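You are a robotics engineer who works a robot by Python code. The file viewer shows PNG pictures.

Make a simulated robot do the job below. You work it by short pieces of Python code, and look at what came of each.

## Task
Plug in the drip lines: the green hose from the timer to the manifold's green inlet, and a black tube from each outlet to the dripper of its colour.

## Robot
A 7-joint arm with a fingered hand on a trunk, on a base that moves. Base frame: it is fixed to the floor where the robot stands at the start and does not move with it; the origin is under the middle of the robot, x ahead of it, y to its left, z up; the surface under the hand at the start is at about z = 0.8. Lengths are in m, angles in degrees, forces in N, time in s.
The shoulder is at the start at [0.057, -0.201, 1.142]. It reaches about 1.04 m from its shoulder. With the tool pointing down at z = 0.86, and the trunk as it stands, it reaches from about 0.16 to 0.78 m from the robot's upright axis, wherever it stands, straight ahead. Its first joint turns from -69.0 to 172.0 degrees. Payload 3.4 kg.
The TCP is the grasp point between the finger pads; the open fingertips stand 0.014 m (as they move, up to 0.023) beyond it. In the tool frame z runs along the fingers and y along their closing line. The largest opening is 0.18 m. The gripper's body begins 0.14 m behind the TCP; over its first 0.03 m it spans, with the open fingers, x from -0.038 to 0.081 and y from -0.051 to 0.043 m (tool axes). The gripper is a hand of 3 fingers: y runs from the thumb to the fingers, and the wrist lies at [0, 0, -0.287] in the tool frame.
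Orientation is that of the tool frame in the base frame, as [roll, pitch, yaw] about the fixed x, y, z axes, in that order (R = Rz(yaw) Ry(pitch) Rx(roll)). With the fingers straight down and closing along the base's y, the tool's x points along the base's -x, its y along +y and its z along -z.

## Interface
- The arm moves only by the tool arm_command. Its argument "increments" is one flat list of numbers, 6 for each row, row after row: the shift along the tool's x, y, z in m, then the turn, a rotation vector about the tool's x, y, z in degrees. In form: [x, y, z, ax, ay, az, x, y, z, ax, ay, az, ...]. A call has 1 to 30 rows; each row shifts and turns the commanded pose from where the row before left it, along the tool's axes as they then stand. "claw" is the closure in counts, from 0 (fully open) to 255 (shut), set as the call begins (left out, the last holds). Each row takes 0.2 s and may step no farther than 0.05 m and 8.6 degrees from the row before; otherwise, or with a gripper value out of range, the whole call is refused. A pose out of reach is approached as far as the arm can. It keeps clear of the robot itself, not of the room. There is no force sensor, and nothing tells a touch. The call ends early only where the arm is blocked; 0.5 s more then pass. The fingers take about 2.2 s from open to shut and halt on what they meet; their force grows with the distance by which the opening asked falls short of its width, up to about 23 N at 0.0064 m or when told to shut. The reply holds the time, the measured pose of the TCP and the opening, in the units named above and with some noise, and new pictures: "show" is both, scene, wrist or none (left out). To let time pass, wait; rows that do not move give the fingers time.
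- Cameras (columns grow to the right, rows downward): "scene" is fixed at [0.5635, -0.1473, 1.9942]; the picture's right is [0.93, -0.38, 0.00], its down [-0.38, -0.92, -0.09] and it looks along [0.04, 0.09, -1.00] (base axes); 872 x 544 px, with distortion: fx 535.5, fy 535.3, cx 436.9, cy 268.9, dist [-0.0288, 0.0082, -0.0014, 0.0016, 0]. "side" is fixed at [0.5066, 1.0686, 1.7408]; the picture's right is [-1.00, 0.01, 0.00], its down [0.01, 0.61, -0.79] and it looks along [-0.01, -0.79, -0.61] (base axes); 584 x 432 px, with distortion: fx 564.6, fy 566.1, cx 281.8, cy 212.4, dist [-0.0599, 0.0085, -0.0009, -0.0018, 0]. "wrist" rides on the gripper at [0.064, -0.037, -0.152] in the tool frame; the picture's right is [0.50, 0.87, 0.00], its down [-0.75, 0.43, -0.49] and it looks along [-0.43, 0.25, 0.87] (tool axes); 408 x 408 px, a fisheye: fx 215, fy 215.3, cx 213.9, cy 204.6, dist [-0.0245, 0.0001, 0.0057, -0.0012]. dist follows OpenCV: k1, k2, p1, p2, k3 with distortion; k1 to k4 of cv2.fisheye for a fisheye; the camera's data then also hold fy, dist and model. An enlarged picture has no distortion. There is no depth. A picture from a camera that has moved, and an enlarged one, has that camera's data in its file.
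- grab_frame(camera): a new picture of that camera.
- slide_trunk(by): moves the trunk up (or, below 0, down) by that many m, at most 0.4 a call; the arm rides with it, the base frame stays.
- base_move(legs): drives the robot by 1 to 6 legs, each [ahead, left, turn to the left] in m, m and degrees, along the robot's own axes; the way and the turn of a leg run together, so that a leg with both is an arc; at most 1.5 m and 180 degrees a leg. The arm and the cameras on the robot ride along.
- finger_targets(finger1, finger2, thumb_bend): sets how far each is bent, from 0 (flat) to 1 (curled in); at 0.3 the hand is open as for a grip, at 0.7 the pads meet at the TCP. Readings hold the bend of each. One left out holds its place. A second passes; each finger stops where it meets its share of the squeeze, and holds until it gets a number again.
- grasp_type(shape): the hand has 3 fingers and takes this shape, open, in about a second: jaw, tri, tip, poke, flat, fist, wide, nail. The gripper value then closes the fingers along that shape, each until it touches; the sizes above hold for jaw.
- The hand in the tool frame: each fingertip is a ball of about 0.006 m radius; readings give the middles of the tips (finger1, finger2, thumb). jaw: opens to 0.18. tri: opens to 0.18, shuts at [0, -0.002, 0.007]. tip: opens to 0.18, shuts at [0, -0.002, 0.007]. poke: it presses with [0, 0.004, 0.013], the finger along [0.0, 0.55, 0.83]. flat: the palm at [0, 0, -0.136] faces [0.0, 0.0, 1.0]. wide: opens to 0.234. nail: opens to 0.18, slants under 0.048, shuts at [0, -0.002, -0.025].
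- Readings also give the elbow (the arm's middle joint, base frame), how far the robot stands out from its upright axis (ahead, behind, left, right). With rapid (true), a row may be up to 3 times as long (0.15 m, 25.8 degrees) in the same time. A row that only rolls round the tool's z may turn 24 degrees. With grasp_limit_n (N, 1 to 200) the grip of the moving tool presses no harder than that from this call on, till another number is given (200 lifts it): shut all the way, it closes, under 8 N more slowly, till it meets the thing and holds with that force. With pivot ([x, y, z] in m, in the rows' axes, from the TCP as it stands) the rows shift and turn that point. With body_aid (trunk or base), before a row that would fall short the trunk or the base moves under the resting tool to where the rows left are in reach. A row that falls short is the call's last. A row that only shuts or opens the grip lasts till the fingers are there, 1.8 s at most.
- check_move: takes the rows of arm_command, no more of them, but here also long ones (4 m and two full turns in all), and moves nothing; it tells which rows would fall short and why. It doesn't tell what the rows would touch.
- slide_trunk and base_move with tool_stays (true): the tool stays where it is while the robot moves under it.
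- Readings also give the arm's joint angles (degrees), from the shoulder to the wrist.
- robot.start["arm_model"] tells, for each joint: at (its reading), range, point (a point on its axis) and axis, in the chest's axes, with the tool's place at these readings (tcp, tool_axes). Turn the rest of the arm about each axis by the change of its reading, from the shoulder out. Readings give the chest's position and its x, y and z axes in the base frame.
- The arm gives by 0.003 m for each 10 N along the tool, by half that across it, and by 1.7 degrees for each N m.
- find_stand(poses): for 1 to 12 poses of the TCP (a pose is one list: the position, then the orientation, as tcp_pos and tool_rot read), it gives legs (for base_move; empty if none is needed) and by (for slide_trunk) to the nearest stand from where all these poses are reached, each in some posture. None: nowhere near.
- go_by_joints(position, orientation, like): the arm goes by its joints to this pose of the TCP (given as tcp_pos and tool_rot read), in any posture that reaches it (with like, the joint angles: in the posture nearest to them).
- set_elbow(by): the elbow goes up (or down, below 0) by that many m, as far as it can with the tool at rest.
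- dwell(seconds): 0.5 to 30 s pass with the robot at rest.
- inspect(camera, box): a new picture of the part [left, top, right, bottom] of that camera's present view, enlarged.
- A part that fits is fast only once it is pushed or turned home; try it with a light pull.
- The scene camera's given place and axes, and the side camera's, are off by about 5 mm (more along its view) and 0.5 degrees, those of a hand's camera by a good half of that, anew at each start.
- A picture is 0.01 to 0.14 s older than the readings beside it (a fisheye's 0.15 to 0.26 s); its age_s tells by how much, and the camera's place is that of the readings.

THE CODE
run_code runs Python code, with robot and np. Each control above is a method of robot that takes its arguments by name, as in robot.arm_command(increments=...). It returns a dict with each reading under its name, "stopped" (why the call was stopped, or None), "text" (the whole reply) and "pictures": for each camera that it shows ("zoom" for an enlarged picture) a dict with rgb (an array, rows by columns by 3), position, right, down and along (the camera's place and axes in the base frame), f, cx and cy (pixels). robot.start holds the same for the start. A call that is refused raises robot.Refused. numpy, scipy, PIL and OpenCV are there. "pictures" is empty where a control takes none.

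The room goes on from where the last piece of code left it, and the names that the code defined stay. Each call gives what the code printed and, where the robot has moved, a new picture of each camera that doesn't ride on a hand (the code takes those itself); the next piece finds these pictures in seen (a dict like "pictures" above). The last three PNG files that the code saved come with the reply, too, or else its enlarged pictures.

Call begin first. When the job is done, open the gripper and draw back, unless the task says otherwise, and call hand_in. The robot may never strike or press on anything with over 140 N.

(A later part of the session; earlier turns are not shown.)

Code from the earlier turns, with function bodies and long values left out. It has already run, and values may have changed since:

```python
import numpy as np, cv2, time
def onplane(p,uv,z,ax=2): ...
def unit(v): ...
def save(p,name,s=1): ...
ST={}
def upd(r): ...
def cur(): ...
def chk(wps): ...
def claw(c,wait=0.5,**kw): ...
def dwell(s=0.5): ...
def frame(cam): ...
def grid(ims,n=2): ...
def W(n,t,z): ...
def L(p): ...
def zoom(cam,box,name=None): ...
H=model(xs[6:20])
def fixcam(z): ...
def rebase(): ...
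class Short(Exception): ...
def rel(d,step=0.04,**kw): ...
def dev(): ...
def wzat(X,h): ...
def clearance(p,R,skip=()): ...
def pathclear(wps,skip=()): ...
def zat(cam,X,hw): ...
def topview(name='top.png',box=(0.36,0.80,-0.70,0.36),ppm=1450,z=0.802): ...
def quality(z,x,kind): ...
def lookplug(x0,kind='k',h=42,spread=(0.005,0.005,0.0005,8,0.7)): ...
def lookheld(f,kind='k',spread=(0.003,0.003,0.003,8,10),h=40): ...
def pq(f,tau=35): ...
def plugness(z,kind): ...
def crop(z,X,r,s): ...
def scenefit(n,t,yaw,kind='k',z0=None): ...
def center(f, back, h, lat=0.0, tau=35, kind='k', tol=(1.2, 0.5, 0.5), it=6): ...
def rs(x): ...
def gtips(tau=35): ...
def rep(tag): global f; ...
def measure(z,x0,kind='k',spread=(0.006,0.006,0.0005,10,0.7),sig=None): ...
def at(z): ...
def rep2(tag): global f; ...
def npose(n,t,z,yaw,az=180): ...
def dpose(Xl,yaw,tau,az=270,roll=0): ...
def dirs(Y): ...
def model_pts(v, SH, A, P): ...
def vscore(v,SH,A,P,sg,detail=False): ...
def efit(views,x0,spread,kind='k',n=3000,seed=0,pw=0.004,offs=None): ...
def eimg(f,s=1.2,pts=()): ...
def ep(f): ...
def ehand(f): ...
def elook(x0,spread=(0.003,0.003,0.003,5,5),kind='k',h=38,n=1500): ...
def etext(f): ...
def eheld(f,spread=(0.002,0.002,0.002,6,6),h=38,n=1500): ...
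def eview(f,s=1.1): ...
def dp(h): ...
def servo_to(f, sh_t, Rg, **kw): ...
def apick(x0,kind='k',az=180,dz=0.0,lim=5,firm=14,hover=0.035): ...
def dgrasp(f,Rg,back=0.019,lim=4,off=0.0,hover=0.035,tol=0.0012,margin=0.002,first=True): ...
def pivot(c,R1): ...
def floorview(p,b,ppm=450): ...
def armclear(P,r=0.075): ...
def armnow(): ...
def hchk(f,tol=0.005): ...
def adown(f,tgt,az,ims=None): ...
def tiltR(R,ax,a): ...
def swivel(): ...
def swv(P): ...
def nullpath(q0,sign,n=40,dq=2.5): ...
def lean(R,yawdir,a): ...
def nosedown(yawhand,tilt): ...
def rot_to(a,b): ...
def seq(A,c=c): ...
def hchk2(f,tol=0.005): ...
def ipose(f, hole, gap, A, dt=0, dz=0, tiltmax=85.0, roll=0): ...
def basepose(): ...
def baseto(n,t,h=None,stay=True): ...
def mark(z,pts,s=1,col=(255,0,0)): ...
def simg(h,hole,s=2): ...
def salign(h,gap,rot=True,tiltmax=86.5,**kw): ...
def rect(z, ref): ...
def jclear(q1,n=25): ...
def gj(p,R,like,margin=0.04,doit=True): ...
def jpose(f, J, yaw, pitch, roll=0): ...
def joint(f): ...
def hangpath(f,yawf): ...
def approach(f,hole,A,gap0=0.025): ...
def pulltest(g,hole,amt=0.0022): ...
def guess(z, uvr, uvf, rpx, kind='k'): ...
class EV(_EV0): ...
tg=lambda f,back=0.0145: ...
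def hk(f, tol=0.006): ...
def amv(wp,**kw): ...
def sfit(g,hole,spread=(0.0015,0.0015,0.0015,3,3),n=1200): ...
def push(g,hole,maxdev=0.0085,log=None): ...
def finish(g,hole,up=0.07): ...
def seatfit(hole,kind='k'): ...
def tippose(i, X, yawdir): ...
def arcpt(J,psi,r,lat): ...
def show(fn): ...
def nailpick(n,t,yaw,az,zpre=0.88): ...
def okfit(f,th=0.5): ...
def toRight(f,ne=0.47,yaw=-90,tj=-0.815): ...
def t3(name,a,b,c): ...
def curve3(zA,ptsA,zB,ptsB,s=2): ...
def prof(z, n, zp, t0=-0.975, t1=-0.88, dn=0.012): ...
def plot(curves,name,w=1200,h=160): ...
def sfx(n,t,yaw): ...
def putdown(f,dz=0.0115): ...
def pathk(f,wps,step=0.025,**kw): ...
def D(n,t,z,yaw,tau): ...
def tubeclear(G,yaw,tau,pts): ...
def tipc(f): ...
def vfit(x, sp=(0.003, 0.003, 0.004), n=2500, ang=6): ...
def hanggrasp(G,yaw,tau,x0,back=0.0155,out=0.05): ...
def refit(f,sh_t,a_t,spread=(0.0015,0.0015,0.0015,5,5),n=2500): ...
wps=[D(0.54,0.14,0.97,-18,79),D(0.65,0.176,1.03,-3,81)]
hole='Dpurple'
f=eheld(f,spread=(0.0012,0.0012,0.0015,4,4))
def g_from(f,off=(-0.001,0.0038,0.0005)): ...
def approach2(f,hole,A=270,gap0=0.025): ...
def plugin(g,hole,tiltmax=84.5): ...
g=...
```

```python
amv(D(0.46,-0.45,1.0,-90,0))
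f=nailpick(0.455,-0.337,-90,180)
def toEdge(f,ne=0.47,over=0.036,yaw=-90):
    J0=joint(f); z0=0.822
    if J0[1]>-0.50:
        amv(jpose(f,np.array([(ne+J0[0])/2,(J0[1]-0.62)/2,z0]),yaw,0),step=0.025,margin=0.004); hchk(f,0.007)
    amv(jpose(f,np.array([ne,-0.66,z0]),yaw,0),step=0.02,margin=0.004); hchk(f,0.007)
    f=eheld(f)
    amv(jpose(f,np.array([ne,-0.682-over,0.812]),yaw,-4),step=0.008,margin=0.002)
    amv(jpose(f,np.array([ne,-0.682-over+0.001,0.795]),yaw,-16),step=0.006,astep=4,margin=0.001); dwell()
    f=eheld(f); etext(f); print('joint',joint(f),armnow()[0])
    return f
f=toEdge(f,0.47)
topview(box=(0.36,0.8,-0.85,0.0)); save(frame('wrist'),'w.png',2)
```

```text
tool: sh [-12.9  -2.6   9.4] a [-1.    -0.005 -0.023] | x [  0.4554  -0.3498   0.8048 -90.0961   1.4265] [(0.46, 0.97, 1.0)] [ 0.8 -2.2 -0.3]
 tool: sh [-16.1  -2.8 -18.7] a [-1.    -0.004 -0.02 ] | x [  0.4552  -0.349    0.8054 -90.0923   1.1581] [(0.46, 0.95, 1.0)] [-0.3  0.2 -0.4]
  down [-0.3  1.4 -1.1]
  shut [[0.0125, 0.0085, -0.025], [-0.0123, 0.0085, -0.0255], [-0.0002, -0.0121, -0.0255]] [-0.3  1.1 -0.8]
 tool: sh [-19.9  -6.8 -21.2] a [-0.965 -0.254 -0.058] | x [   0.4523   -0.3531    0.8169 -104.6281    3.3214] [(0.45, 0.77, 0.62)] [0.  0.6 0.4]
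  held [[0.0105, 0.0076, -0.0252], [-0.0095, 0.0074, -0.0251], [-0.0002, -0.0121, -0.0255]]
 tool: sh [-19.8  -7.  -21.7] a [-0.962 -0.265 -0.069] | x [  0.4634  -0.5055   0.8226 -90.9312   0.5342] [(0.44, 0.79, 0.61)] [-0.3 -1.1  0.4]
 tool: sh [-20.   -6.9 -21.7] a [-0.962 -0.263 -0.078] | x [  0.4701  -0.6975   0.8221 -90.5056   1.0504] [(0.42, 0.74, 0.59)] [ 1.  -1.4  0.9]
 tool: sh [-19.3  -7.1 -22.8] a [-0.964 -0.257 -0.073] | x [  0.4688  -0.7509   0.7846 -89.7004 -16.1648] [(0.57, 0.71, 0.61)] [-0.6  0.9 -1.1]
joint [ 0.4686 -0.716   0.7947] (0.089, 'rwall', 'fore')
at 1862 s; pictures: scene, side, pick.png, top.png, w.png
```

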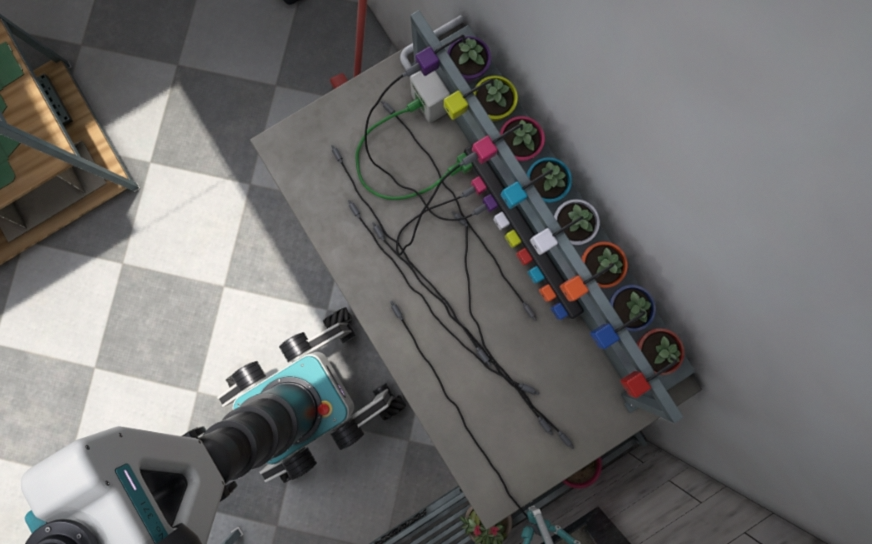

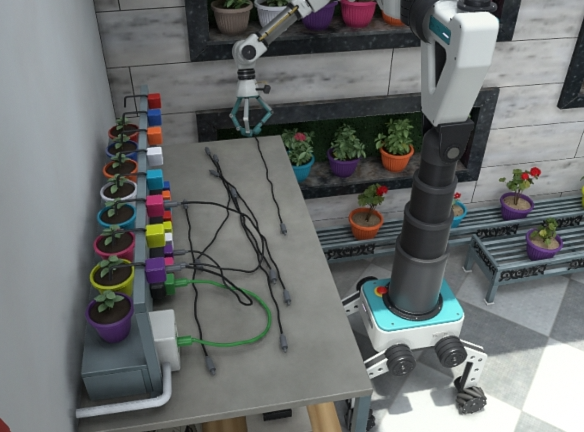

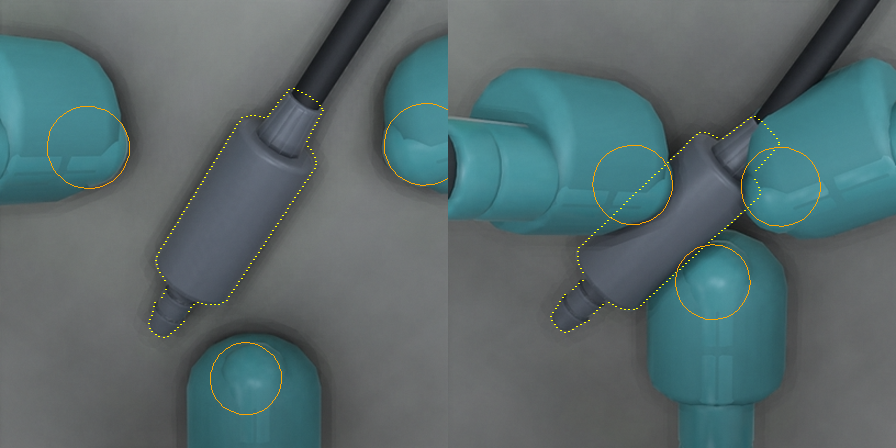

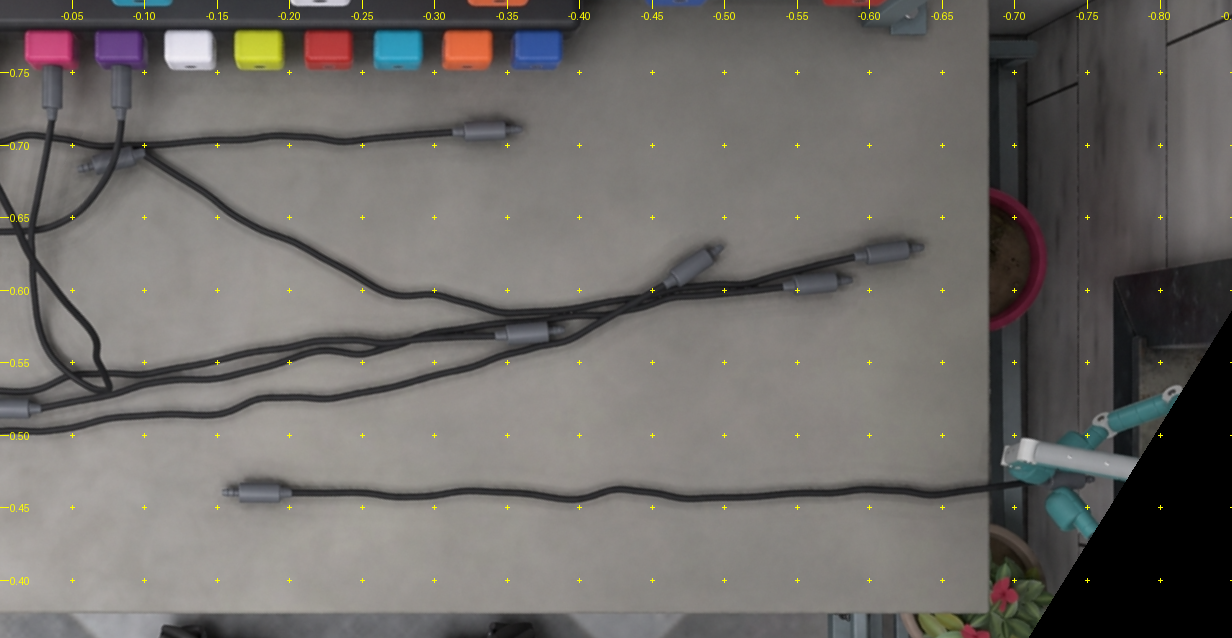

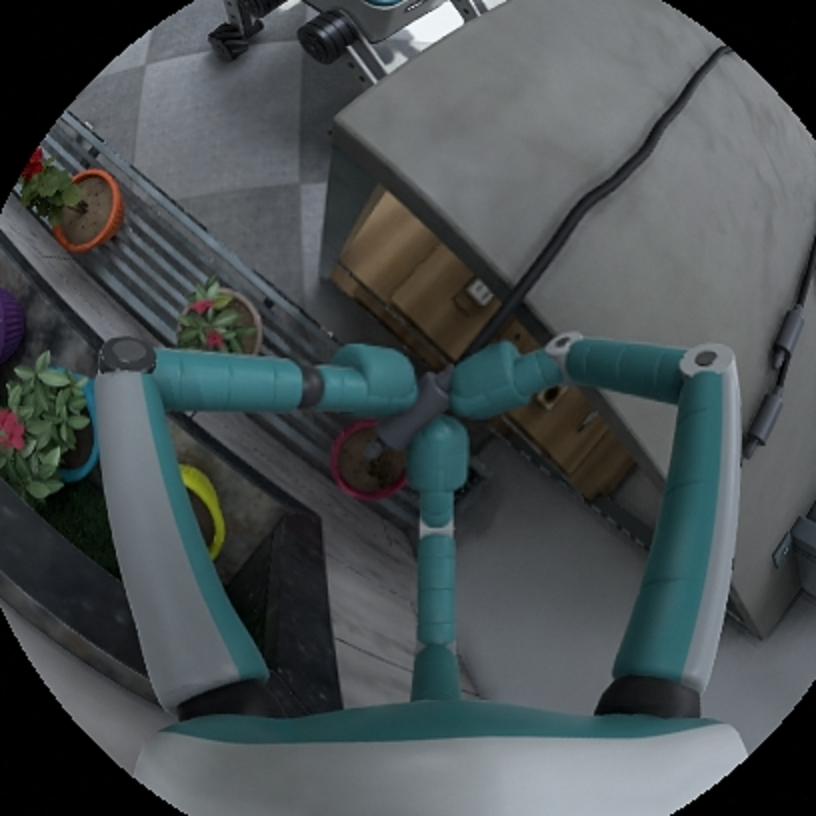

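```python
claw(208,wait=1.0); print(dev())
rel((0,-0.008,0.05),step=0.012); dwell(1.0)
topview(box=(0.36,0.8,-0.85,0.0)); w=frame('wrist'); save(w,'w.png',2)
zq=wzat(W(0.47,-0.72,0.775),50); save(zq,'a.png',2)
```

```text
[-0.5  1.  -1. ]
at 1866 s; pictures: scene, side, top.png, w.png, a.png
```

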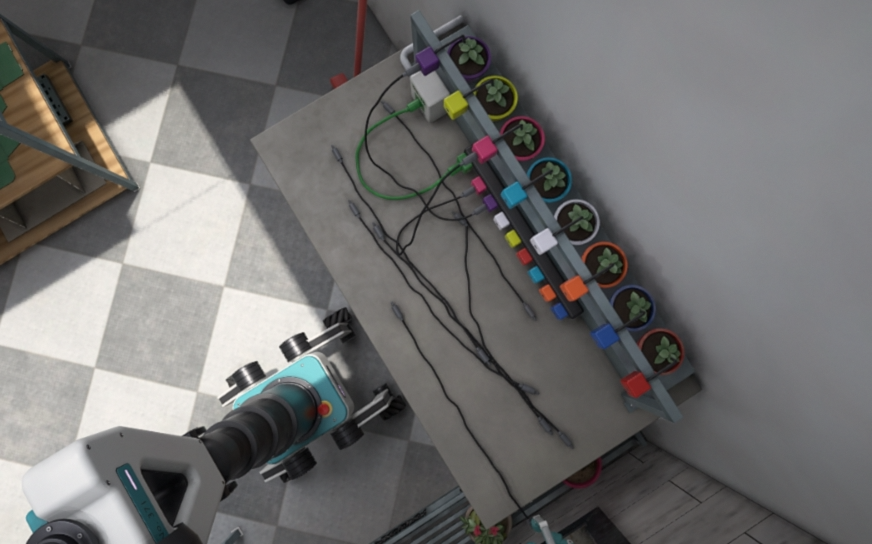

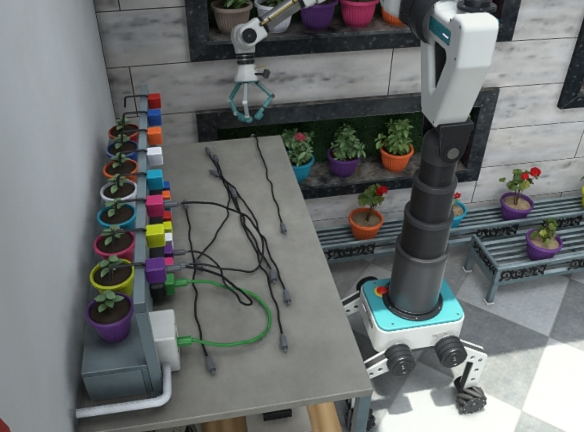

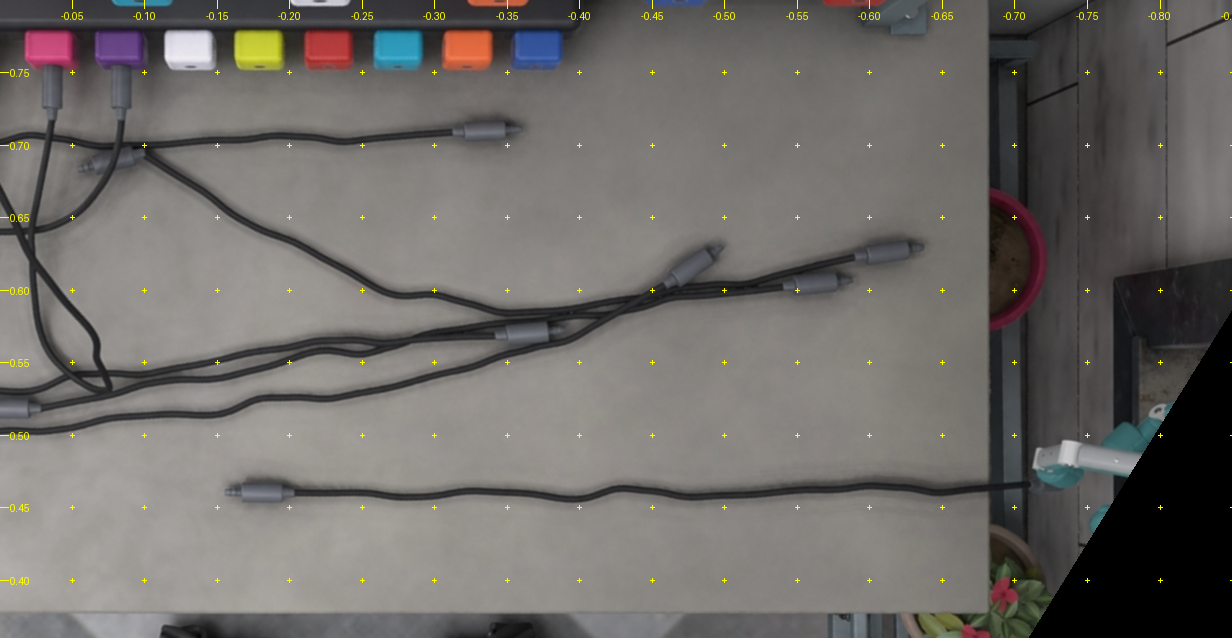

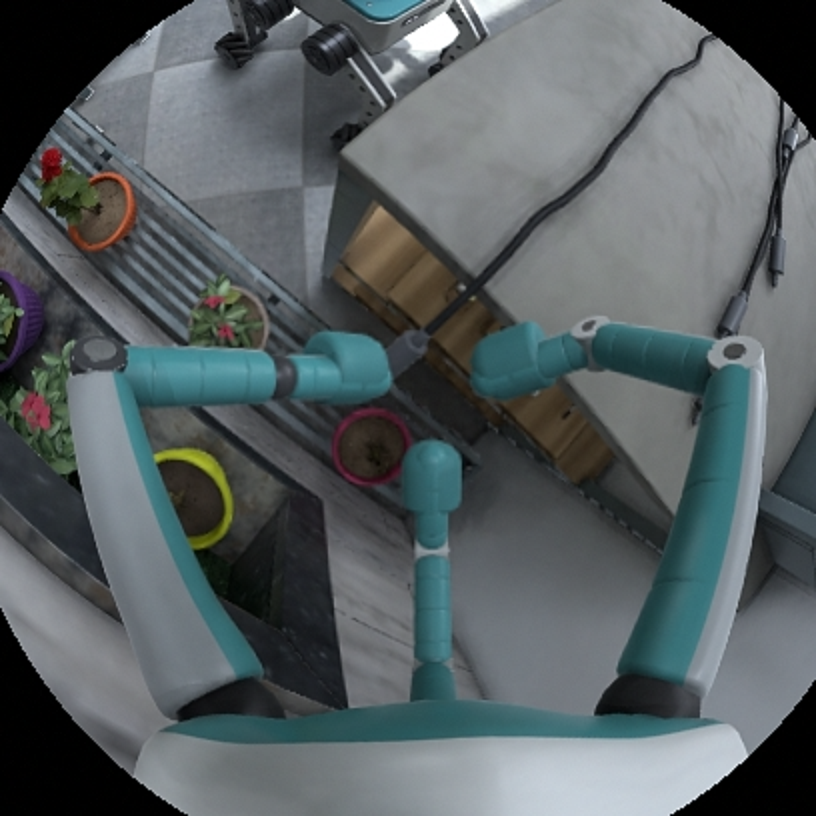

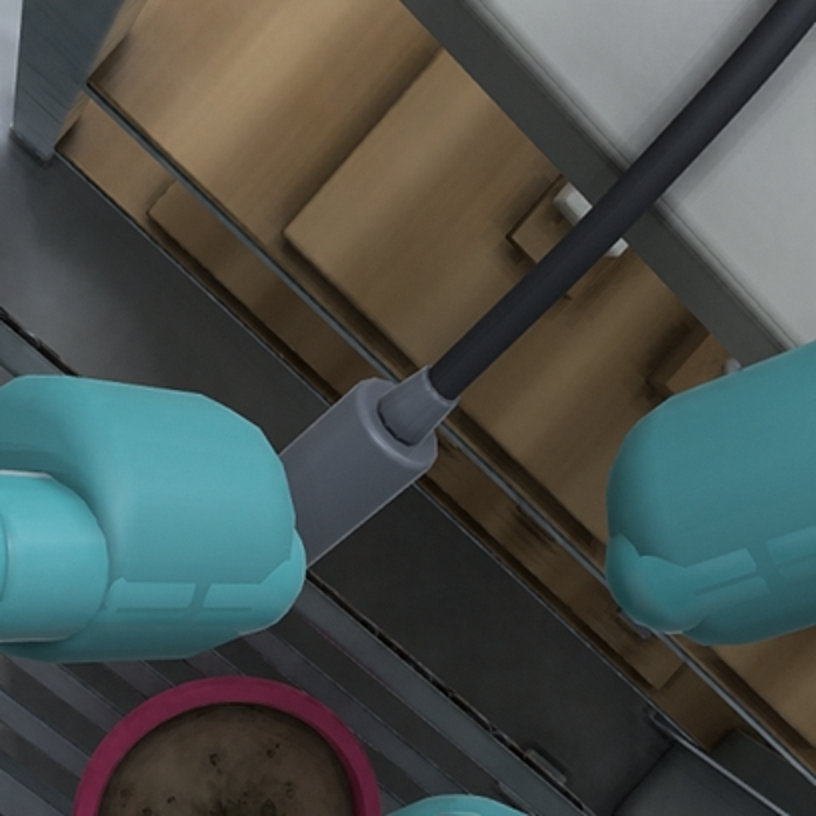

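```python
rel((0.0,0.0,0.0))
claw(150); 
f=elook(np.array([0.468,-0.742,0.765,-90,-38]),spread=(0.003,0.004,0.004,6,10),n=4000); etext(f); save(eview(f,1.5),'a.png'); print(joint(f))
upd(robot.grasp_type(shape='jaw')); claw(205)
for dr,out,dn in ((38,0.033,0.013),(55,0.05,0.04),(65,0.056,0.065),(72,0.058,0.09)):
    a=np.array([0,-np.cos(np.radians(dr)),-np.sin(np.radians(dr))])
    G=np.array([0.468,-0.682-out,0.7985-dn])+a*0.021
    print(dr,[(tau,round(float(clearance(*dpose(G,-90,tau))[0]),4)) for tau in (90-dr,80-dr,70-dr,65-dr,60-dr)])
```

```text
tool: sh [-27.8 -12.7  45.5] a [-0.926 -0.225  0.304] | x [  0.4659  -0.7442   0.7686 -88.0931 -37.9567] [(0.68, 0.98, 1.0)] [ 0.1  0.4 -0.2]
[ 0.465  -0.7156  0.7909]
38 [(52, -0.009), (42, -0.009), (32, -0.0023), (27, 0.0021), (22, 0.0068)]
55 [(35, -0.009), (25, -0.0052), (15, 0.0091), (10, 0.0163), (5, 0.0213)]
65 [(25, -0.0038), (15, 0.007), (5, 0.0193), (0, 0.0259), (-5, 0.0328)]
72 [(18, 0.0), (8, 0.0167), (-2, 0.0284), (-7, 0.0352), (-12, 0.0407)]
at 1872 s; pictures: scene, side, a.png
```

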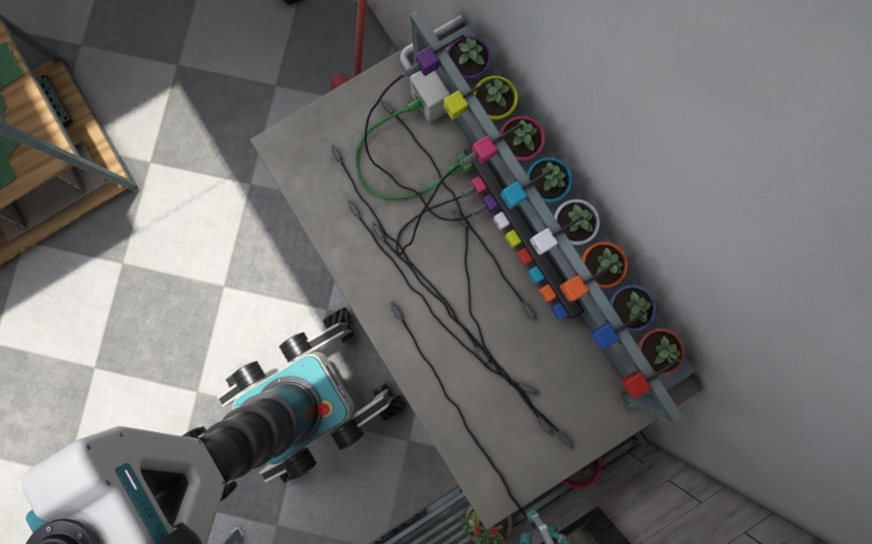

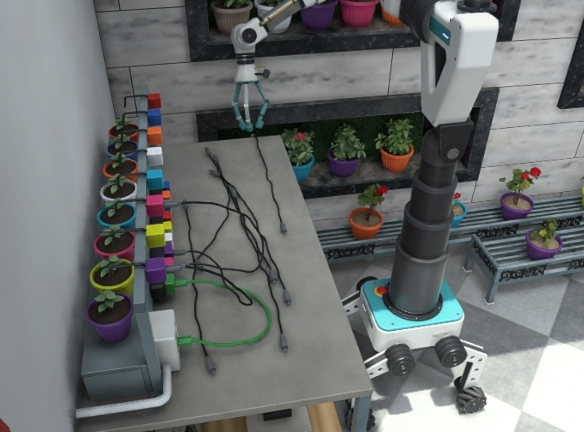

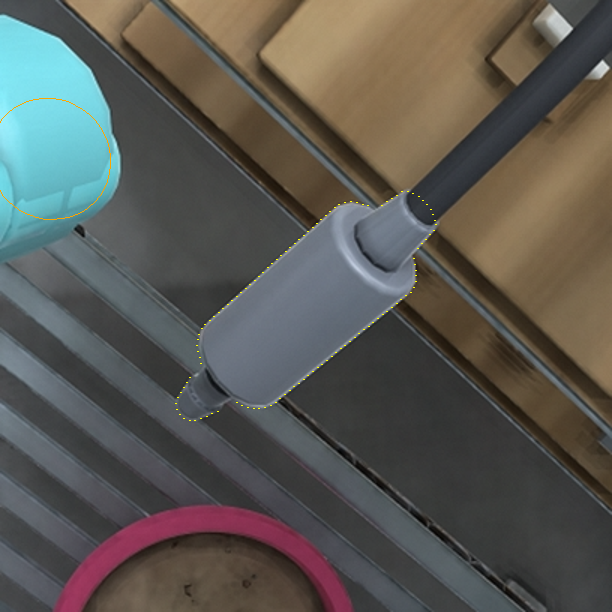

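```python
def hanggrasp(G,yaw,tau,x0,back=0.0155,out=0.05,op=195,up=0.03):
    o=np.array([np.cos(np.radians(yaw)),np.sin(np.radians(yaw)),0])
    Rg=dpose(G,yaw,tau)[1]; ims=[]
    if ST['shape']!='jaw': upd(robot.grasp_type(shape='jaw'))
    claw(op,wait=0,grasp_limit_n=200)
    if L(cur()[0])[2]>0.81:
        amv(dpose(np.r_[(G+o*(out+0.01))[:2],0.86],yaw,tau))
    amv(dpose(G+o*out+np.array([0,0,up]),yaw,tau),step=0.03,margin=0.004); dwell()
    f=vfit(x0,(0.004,0.004,0.005),3500); etext(f); ims.append(eview(f)); save(grid(ims),'hg.png'); okfit(f,0.5)
    def tgt(f):
        a=f['a_t']; return np.array([0.0005,-0.002,0.007])+a*back
    servo_to(f,tgt(f)+np.array([0,0,0.02]),Rg,margin=0.001,step=0.012); dwell()
    f=vfit(f['x']); etext(f); okfit(f,0.5); x1=f['x'].copy()
    for k in range(3):
        t1=tgt(f)
        servo_to(f,t1,Rg,margin=-0.001,step=0.008); dwell(0.7)
        f=vfit(f['x'],(0.002,0.002,0.003),2000,4); etext(f); c=tipc(f); okfit(f,0.5)
        if np.linalg.norm((f['x']-x1)[:2])>0.007:
            ims.append(eview(f)); save(grid(ims),'hg.png'); raise Short('plug drifts')
        if abs(c[0]-0.0005)<0.002 and abs(c[1]+0.002)<0.003 and abs(f['sh_t'][2]-t1[2])<0.0025: break
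    else:
        ims.append(eview(f)); save(grid(ims),'hg.png'); raise Short('not centred')
    ims.append(eview(f)); a0=f['a_t'].copy(); zs_=f['sh_t'][2]
    claw(255,grasp_limit_n=4,wait=0.8)
    a1=unit(a0*np.array([0.7,0.75,1])); f=refit(f,np.array([0,0.0005,0.007])+a1*(zs_-0.007)/a1[2],a1); etext(f); print(ST['fingertips'])
    ft_=np.array(ST['fingertips']); per=sum(np.linalg.norm(ft_[i]-ft_[i-1]) for i in range(3))
    if per<0.052:
        ims.append(eview(f)); save(grid(ims,3),'hg.png'); raise Short('missed %.4f'%per)
    claw(255,grasp_limit_n=8); claw(255,grasp_limit_n=11); f=eheld(f,spread=(0.0012,0.0012,0.0015,4,4)); etext(f); print(ST['fingertips']); ims.append(eview(f))
    save(grid(ims,3),'hg.png')
    return f
G=L(f['sh']-0.0155*f['a']); print(G,[(tau,round(float(clearance(*dpose(G,-88,tau))[0]),4)) for tau in (30,27,25,22)])
rel((0,-0.02,0.03))
f=hanggrasp(G,-88,25,f['x'].copy(),out=0.04,op=203)
```

```text
[ 0.4655 -0.732   0.7781] [(30, 0.0038), (27, 0.0045), (25, 0.0051), (22, 0.0059)]
 tool: sh [-0.2 39.8 31.3] a [ 0.004 -0.466  0.885] | x [  0.4669  -0.7458   0.7679 -88.1958 -37.4432] [(0.69, 0.93, 1.0)] [-0.4 -0.2 -1.5]
 tool: sh [ 0.3 -7.9 42.4] a [ 0.02  -0.492  0.87 ] | x [  0.4656  -0.7446   0.7661 -89.294  -35.7443] [(0.7, 0.97, 1.0)] [0.5 0.1 0.5]
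 tool: sh [ 0.8 -7.2 20.4] a [ 0.012 -0.486  0.874] | x [  0.4653  -0.7447   0.7651 -88.8907 -36.4538] [(0.63, 0.91, 1.0)] [ 0.3 -2.   0.9]
 tool: sh [ 2.  -4.7 20.4] a [ 0.027 -0.378  0.926] | x [  0.4646  -0.743    0.7642 -89.9645 -42.8637] [(0.46, 0.56, 0.5)] [-0.3 -0.7  0.4]
[[0.0103, 0.0075, 0.0073], [-0.0101, 0.0054, 0.0073], [-0.0004, -0.0108, 0.0061]]
 tool: sh [ 1.7 -4.1 21. ] a [ 0.024 -0.375  0.927] | x [  0.4648  -0.7428   0.7633 -89.8027 -43.0661] [(0.43, 0.56, 0.45)] [-0.3 -0.7  0.4]
[[0.01, 0.007, 0.0065], [-0.0089, 0.0061, 0.0064], [0.0001, -0.009, 0.0059]]
at 1886 s; pictures: scene, side, hg.png
```

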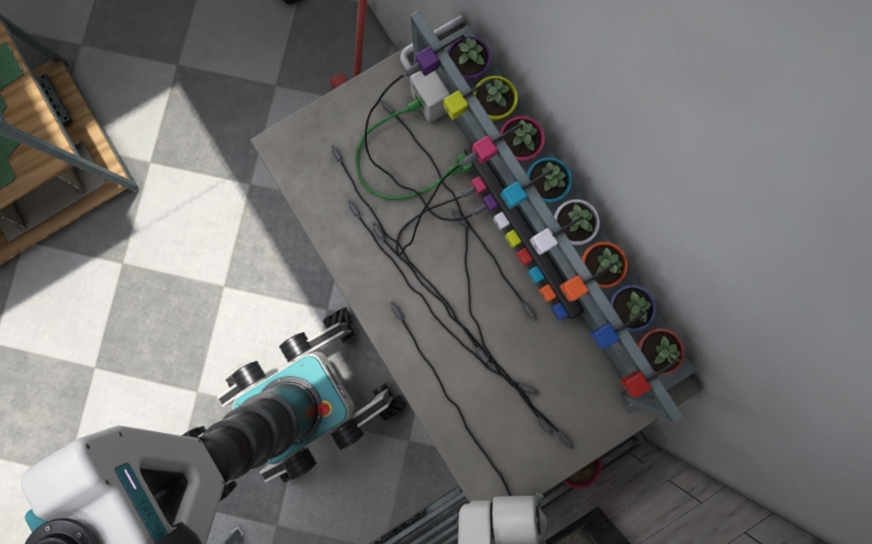

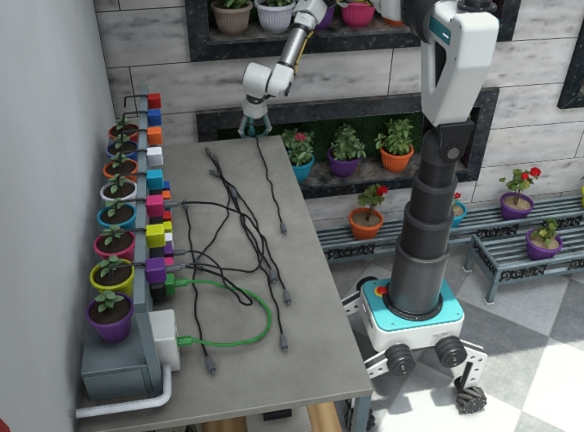

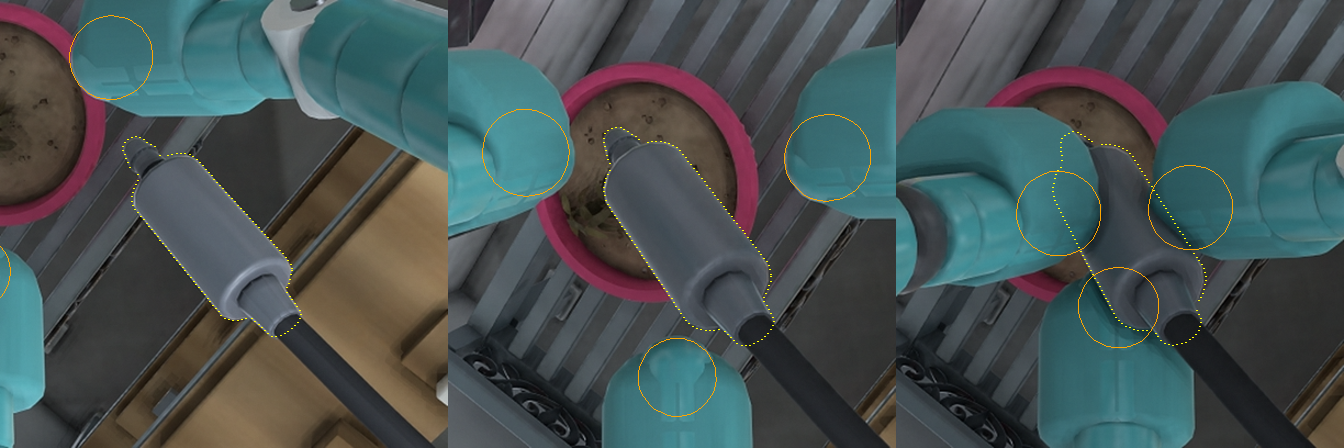

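```python
def liftcarry(f,hole,ne):
    th=L(H[hole])[1]
    pathk(f,[D(ne,-0.74,0.85,-88,22),D(ne,-0.60,1.02,-85,25)],step=0.02,margin=0.0)
    baseto(-0.10,-0.20,0)
    pathk(f,[D(0.47,-0.45,1.20,-75,35),D(0.45,-0.38,1.34,-65,45),D(0.39,-0.38,1.33,-55,50),D(0.39,-0.38,1.15,-55,50)])
    baseto(-0.10,th+0.17,0,stay=False); dwell(1.0); hk(f); print(L(cur()[0]),armnow())
liftcarry(f,'Mwhite',0.466)
th=L(H['Mwhite'])[1]
wps=[D(0.47,th-0.04,1.06,-35,62),D(0.57,th-0.07,0.97,-15,68),D(0.64,th-0.07,0.885,-3,70)]
print(chk(wps),pathclear(wps))
pathk(f,wps,step=0.02); f=eheld(f,spread=(0.0012,0.0012,0.0015,4,4)); etext(f); save(eview(f,1.5),'a.png')
save(zoom('side',(130,150,370,328)),'s.png',1.6)
```

```text
tri 55.3 sh [ 1.7 -3.9 21. ] a [ 0.02 -0.37  0.93] (0.47, 0.59, 0.46) [-0.5  0.9  0. ]
   tri 55.3 sh [ 1.7 -2.3 21.5] a [ 0.02 -0.29  0.96] (0.49, 0.58, 0.48) [-0.3 -0.6 -0.6]
 base [-0.098 -0.2   -0.113] None tool moved [ 0.0012 -0.0006  0.0001]
   tri 56.7 sh [ 1.4 -1.9 22.1] a [ 0.04 -0.28  0.96] (0.46, 0.59, 0.49) [ 0.7 -0.4 -0.5]
   tri 57.4 sh [ 1.5 -1.5 22.6] a [ 0.01 -0.2   0.98] (0.46, 0.68, 0.56) [-0.8  1.   0.5]
   tri 53.1 sh [ 2.5 -4.7 21.6] a [-0.05 -0.36  0.93] (0.29, 0.75, 0.43) [ 0.8  1.  -0.7]
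   tri 22.3 sh [ 1.9 -5.3 20.6] a [ 0.07 -0.38  0.92] (0.35, 0.5, 0.08) [-1.4 -0.4 -0.2]
Traceback (most recent call last):
  File "code269", line 7, in <module>
    liftcarry(f,'Mwhite',0.466)
    ~~~~~~~~~^^^^^^^^^^^^^^^^^^
  File "code269", line 5, in liftcarry
    pathk(f,[D(0.47,-0.45,1.20,-75,35),D(0.45,-0.38,1.34,-65,45),D(0.39,-0.38,1.33,-55,50),D(0.39,-0.38,1.15,-55,50)])
    ~~~~~^^^^^^^^^^^^^^^^^^^^^^^^^^^^^^^^^^^^^^^^^^^^^^^^^^^^^^^^^^^^^^^^^^^^^^^^^^^^^^^^^^^^^^^^^^^^^^^^^^^^^^^^^^^^^
  File "code250", line 3, in pathk
    amv(wp,step=step,**kw); hk(f)
                            ~~^^^
  File "code178", line 7, in hk
    if gap<0.045: save(eview(h,1.5),'bad.png'); save(frame('wrist'),'b.png',2); raise Short('lost')
                                                                                ^^^^^^^^^^^^^^^^^^^
Short: lost
at 1908 s; pictures: scene, side, bad.png, b.png
```

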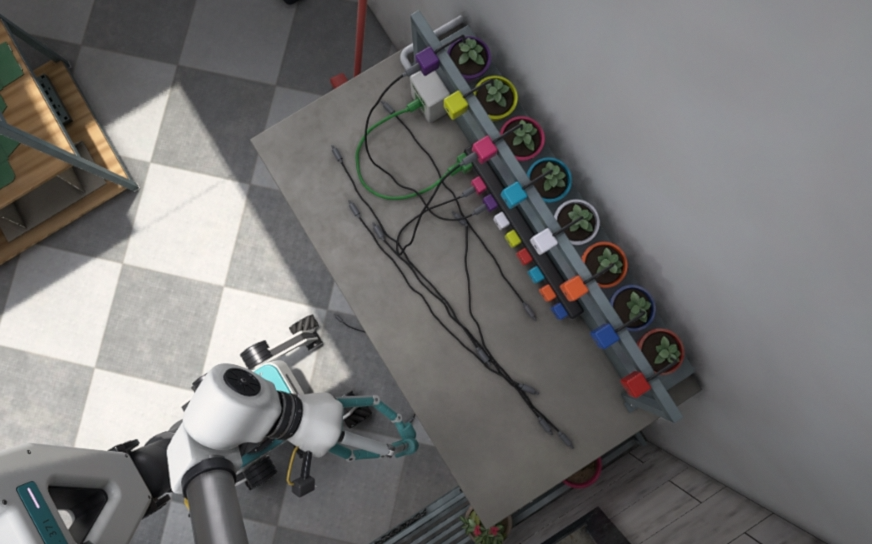

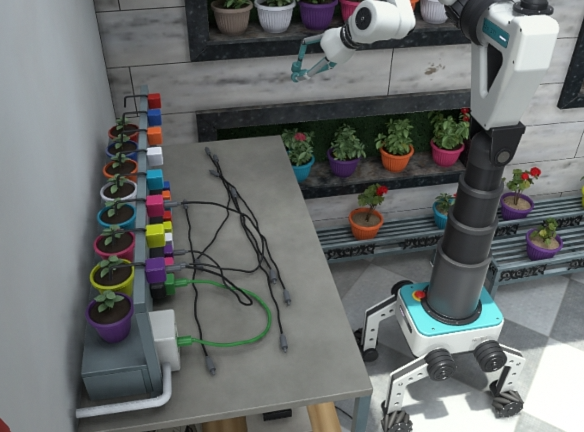

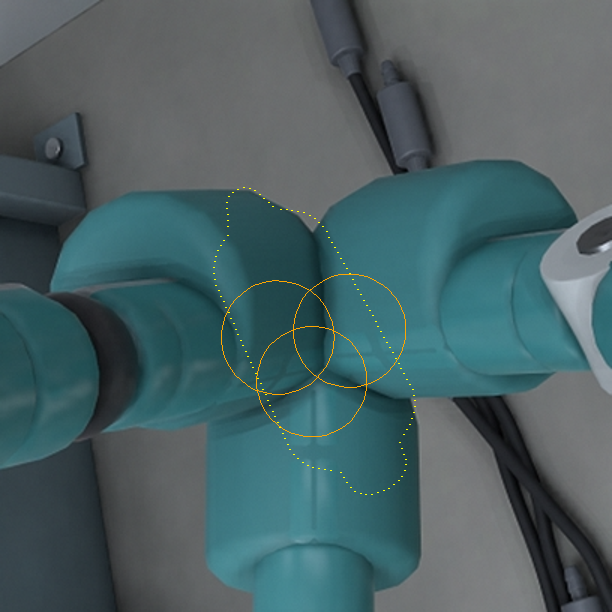

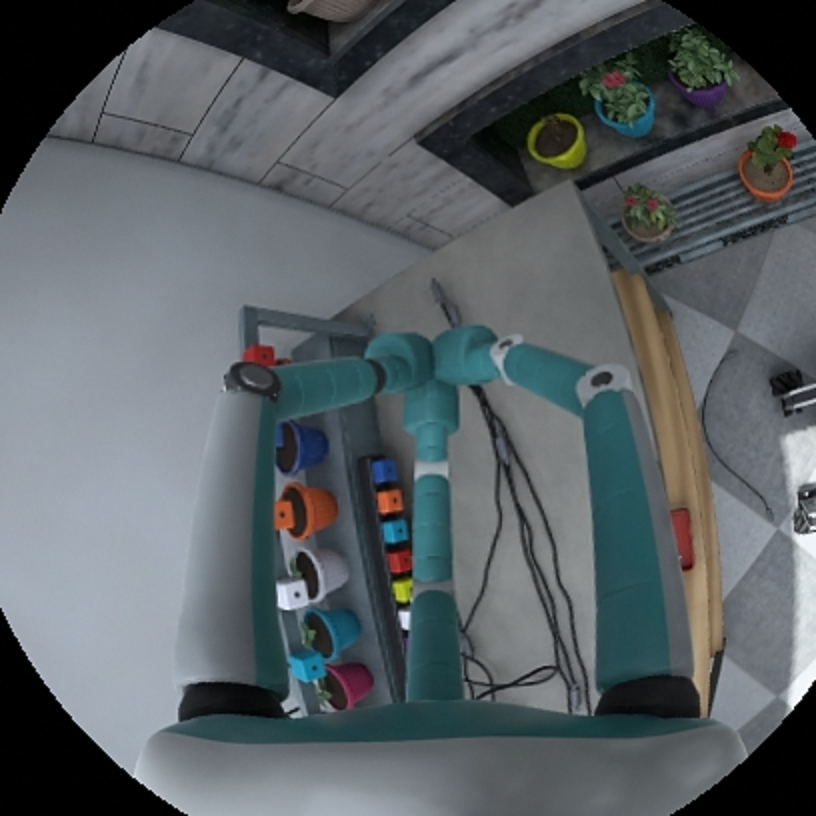

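```python
claw(120,wait=0,grasp_limit_n=200)
amv(D(0.28,-0.42,0.95,-90,0)); dwell(); print(armnow())
w=frame('wrist'); save(w,'w.png',2); wf=fixcam(w)
zc=zat('scene',W(0.30,-0.15,0.0),45); save(zc,'s2.png',1)
```

```text
((0.179, 'rwall', 'upper'), array([-0.077, -0.404,  1.298]), array([ 0.119, -0.734,  1.349]), [110.7, 62.4, -124.0, 143.8, 82.1, -73.5, -10.1])
at 1912 s; pictures: scene, side, w.png, s2.png
```

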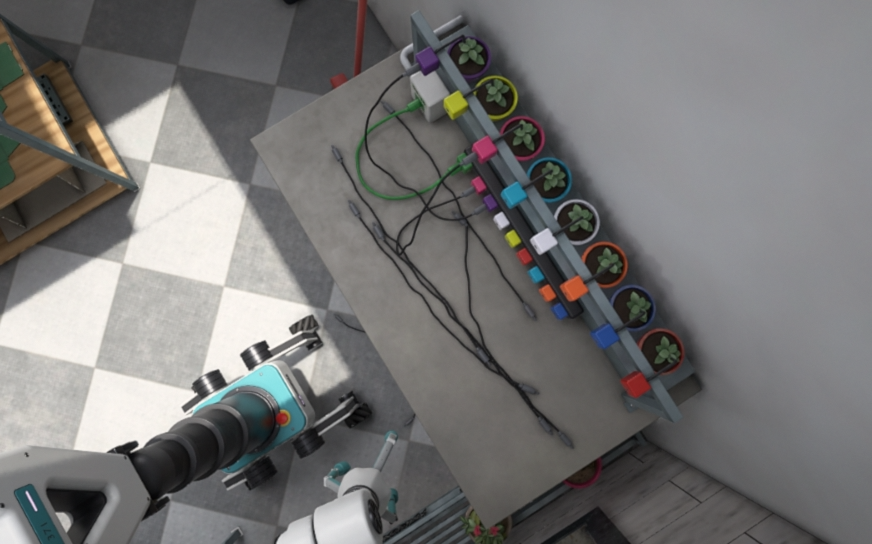

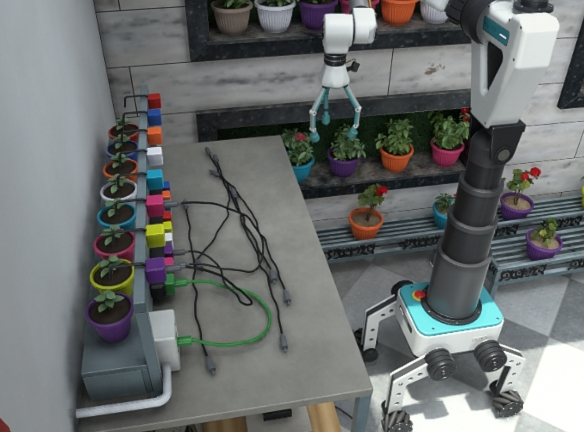

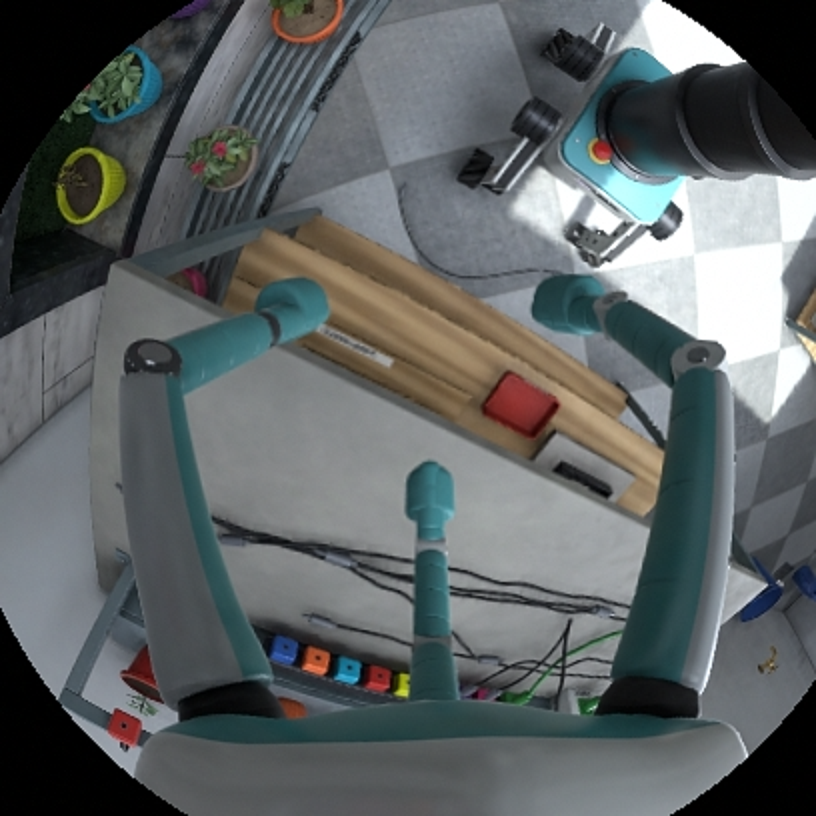

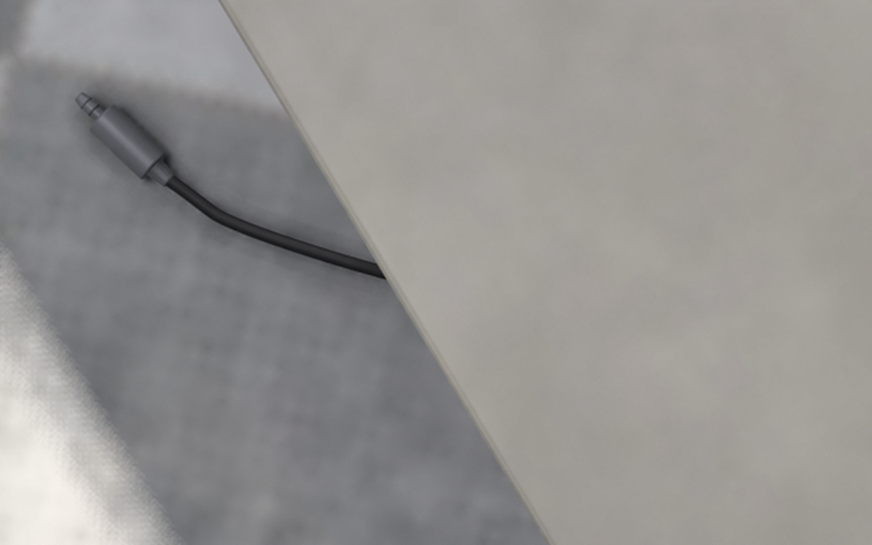

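```python
Pa=L(onplane(zc,(108,123),0.007)); Pb=L(onplane(zc,(150,165),0.007)); print(Pa,Pb,np.degrees(np.arctan2(*(Pa-Pb)[[1,0]])), L(onplane(wf,(403/2,190/2),0.007)))
amv(D(0.36,-0.42,0.95,-90,0))
baseto(-0.33,-0.15,0,stay=False)
baseto(-0.33,0.10,0,stay=False); print(L(cur()[0]),armnow())
upd(robot.grasp_type(shape='nail')); claw(190)
yawp=float(np.degrees(np.arctan2(*(Pa-Pb)[[1,0]]))); C=(Pa+Pb)/2
amv(npose(C[0],C[1],0.80,yawp,0)); print(armnow())
for k in range(4):
    upd(robot.slide_trunk(by=-0.1)); rebase(); print(ST['stopped'],L(cur()[0]),armnow(),ST['trunk travel left (down, up)'])
save(frame('wrist'),'w.png',2)
```

```text
[ 0.2161 -0.0408  0.007 ] [ 0.2215 -0.0631  0.007 ] 103.74859429588591 [ 0.2387 -0.5092  0.007 ]
 base [-0.333 -0.148 -0.413] None tool moved [-0.2331  0.0473 -0.0017]
 base [-0.328  0.095 -0.213] None tool moved [ 0.0015  0.2313 -0.0008]
[ 0.1274 -0.1377  0.9534] ((0.439, 'table', 'fore'), array([-0.307, -0.121,  1.29 ]), array([-0.078, -0.425,  1.354]), [111.0, 55.4, -122.2, 130.1, 88.6, -71.3, -18.1])
((0.238, 'table', 'fore'), array([-0.305, -0.112,  1.288]), array([ 0.03 , -0.299,  1.251]), [87.4, 32.8, -120.5, 101.3, 79.0, -59.5, 58.4])
None [ 0.2223 -0.0462  0.6775] ((0.16, 'table', 'fore'), array([-0.289, -0.111,  1.192]), array([-0.012, -0.324,  1.026]), [62.8, 37.8, -83.9, 103.3, 62.5, -83.1, 51.8]) [-0.299, 0.243]
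None [ 0.2227 -0.046   0.5786] ((0.1, 'table', 'fore'), array([-0.253, -0.112,  1.09 ]), array([-0.032, -0.309,  0.841]), [50.3, 34.7, -61.5, 109.3, 50.0, -97.9, 47.1]) [-0.199, 0.343]
None [ 0.2221 -0.0453  0.4789] ((0.085, 'table', 'fore'), array([-0.201, -0.111,  0.985]), array([-0.04 , -0.287,  0.681]), [46.1, 30.6, -48.3, 117.9, 39.9, -108.1, 43.4]) [-0.099, 0.443]
None [ 0.2238 -0.0445  0.3819] ((0.112, 'table', 'fore'), array([-0.145, -0.112,  0.885]), array([-0.045, -0.261,  0.543]), [46.4, 25.9, -40.6, 126.2, 30.1, -115.3, 39.4]) [0.0, 0.542]
at 1933 s; pictures: scene, side, w.png
```

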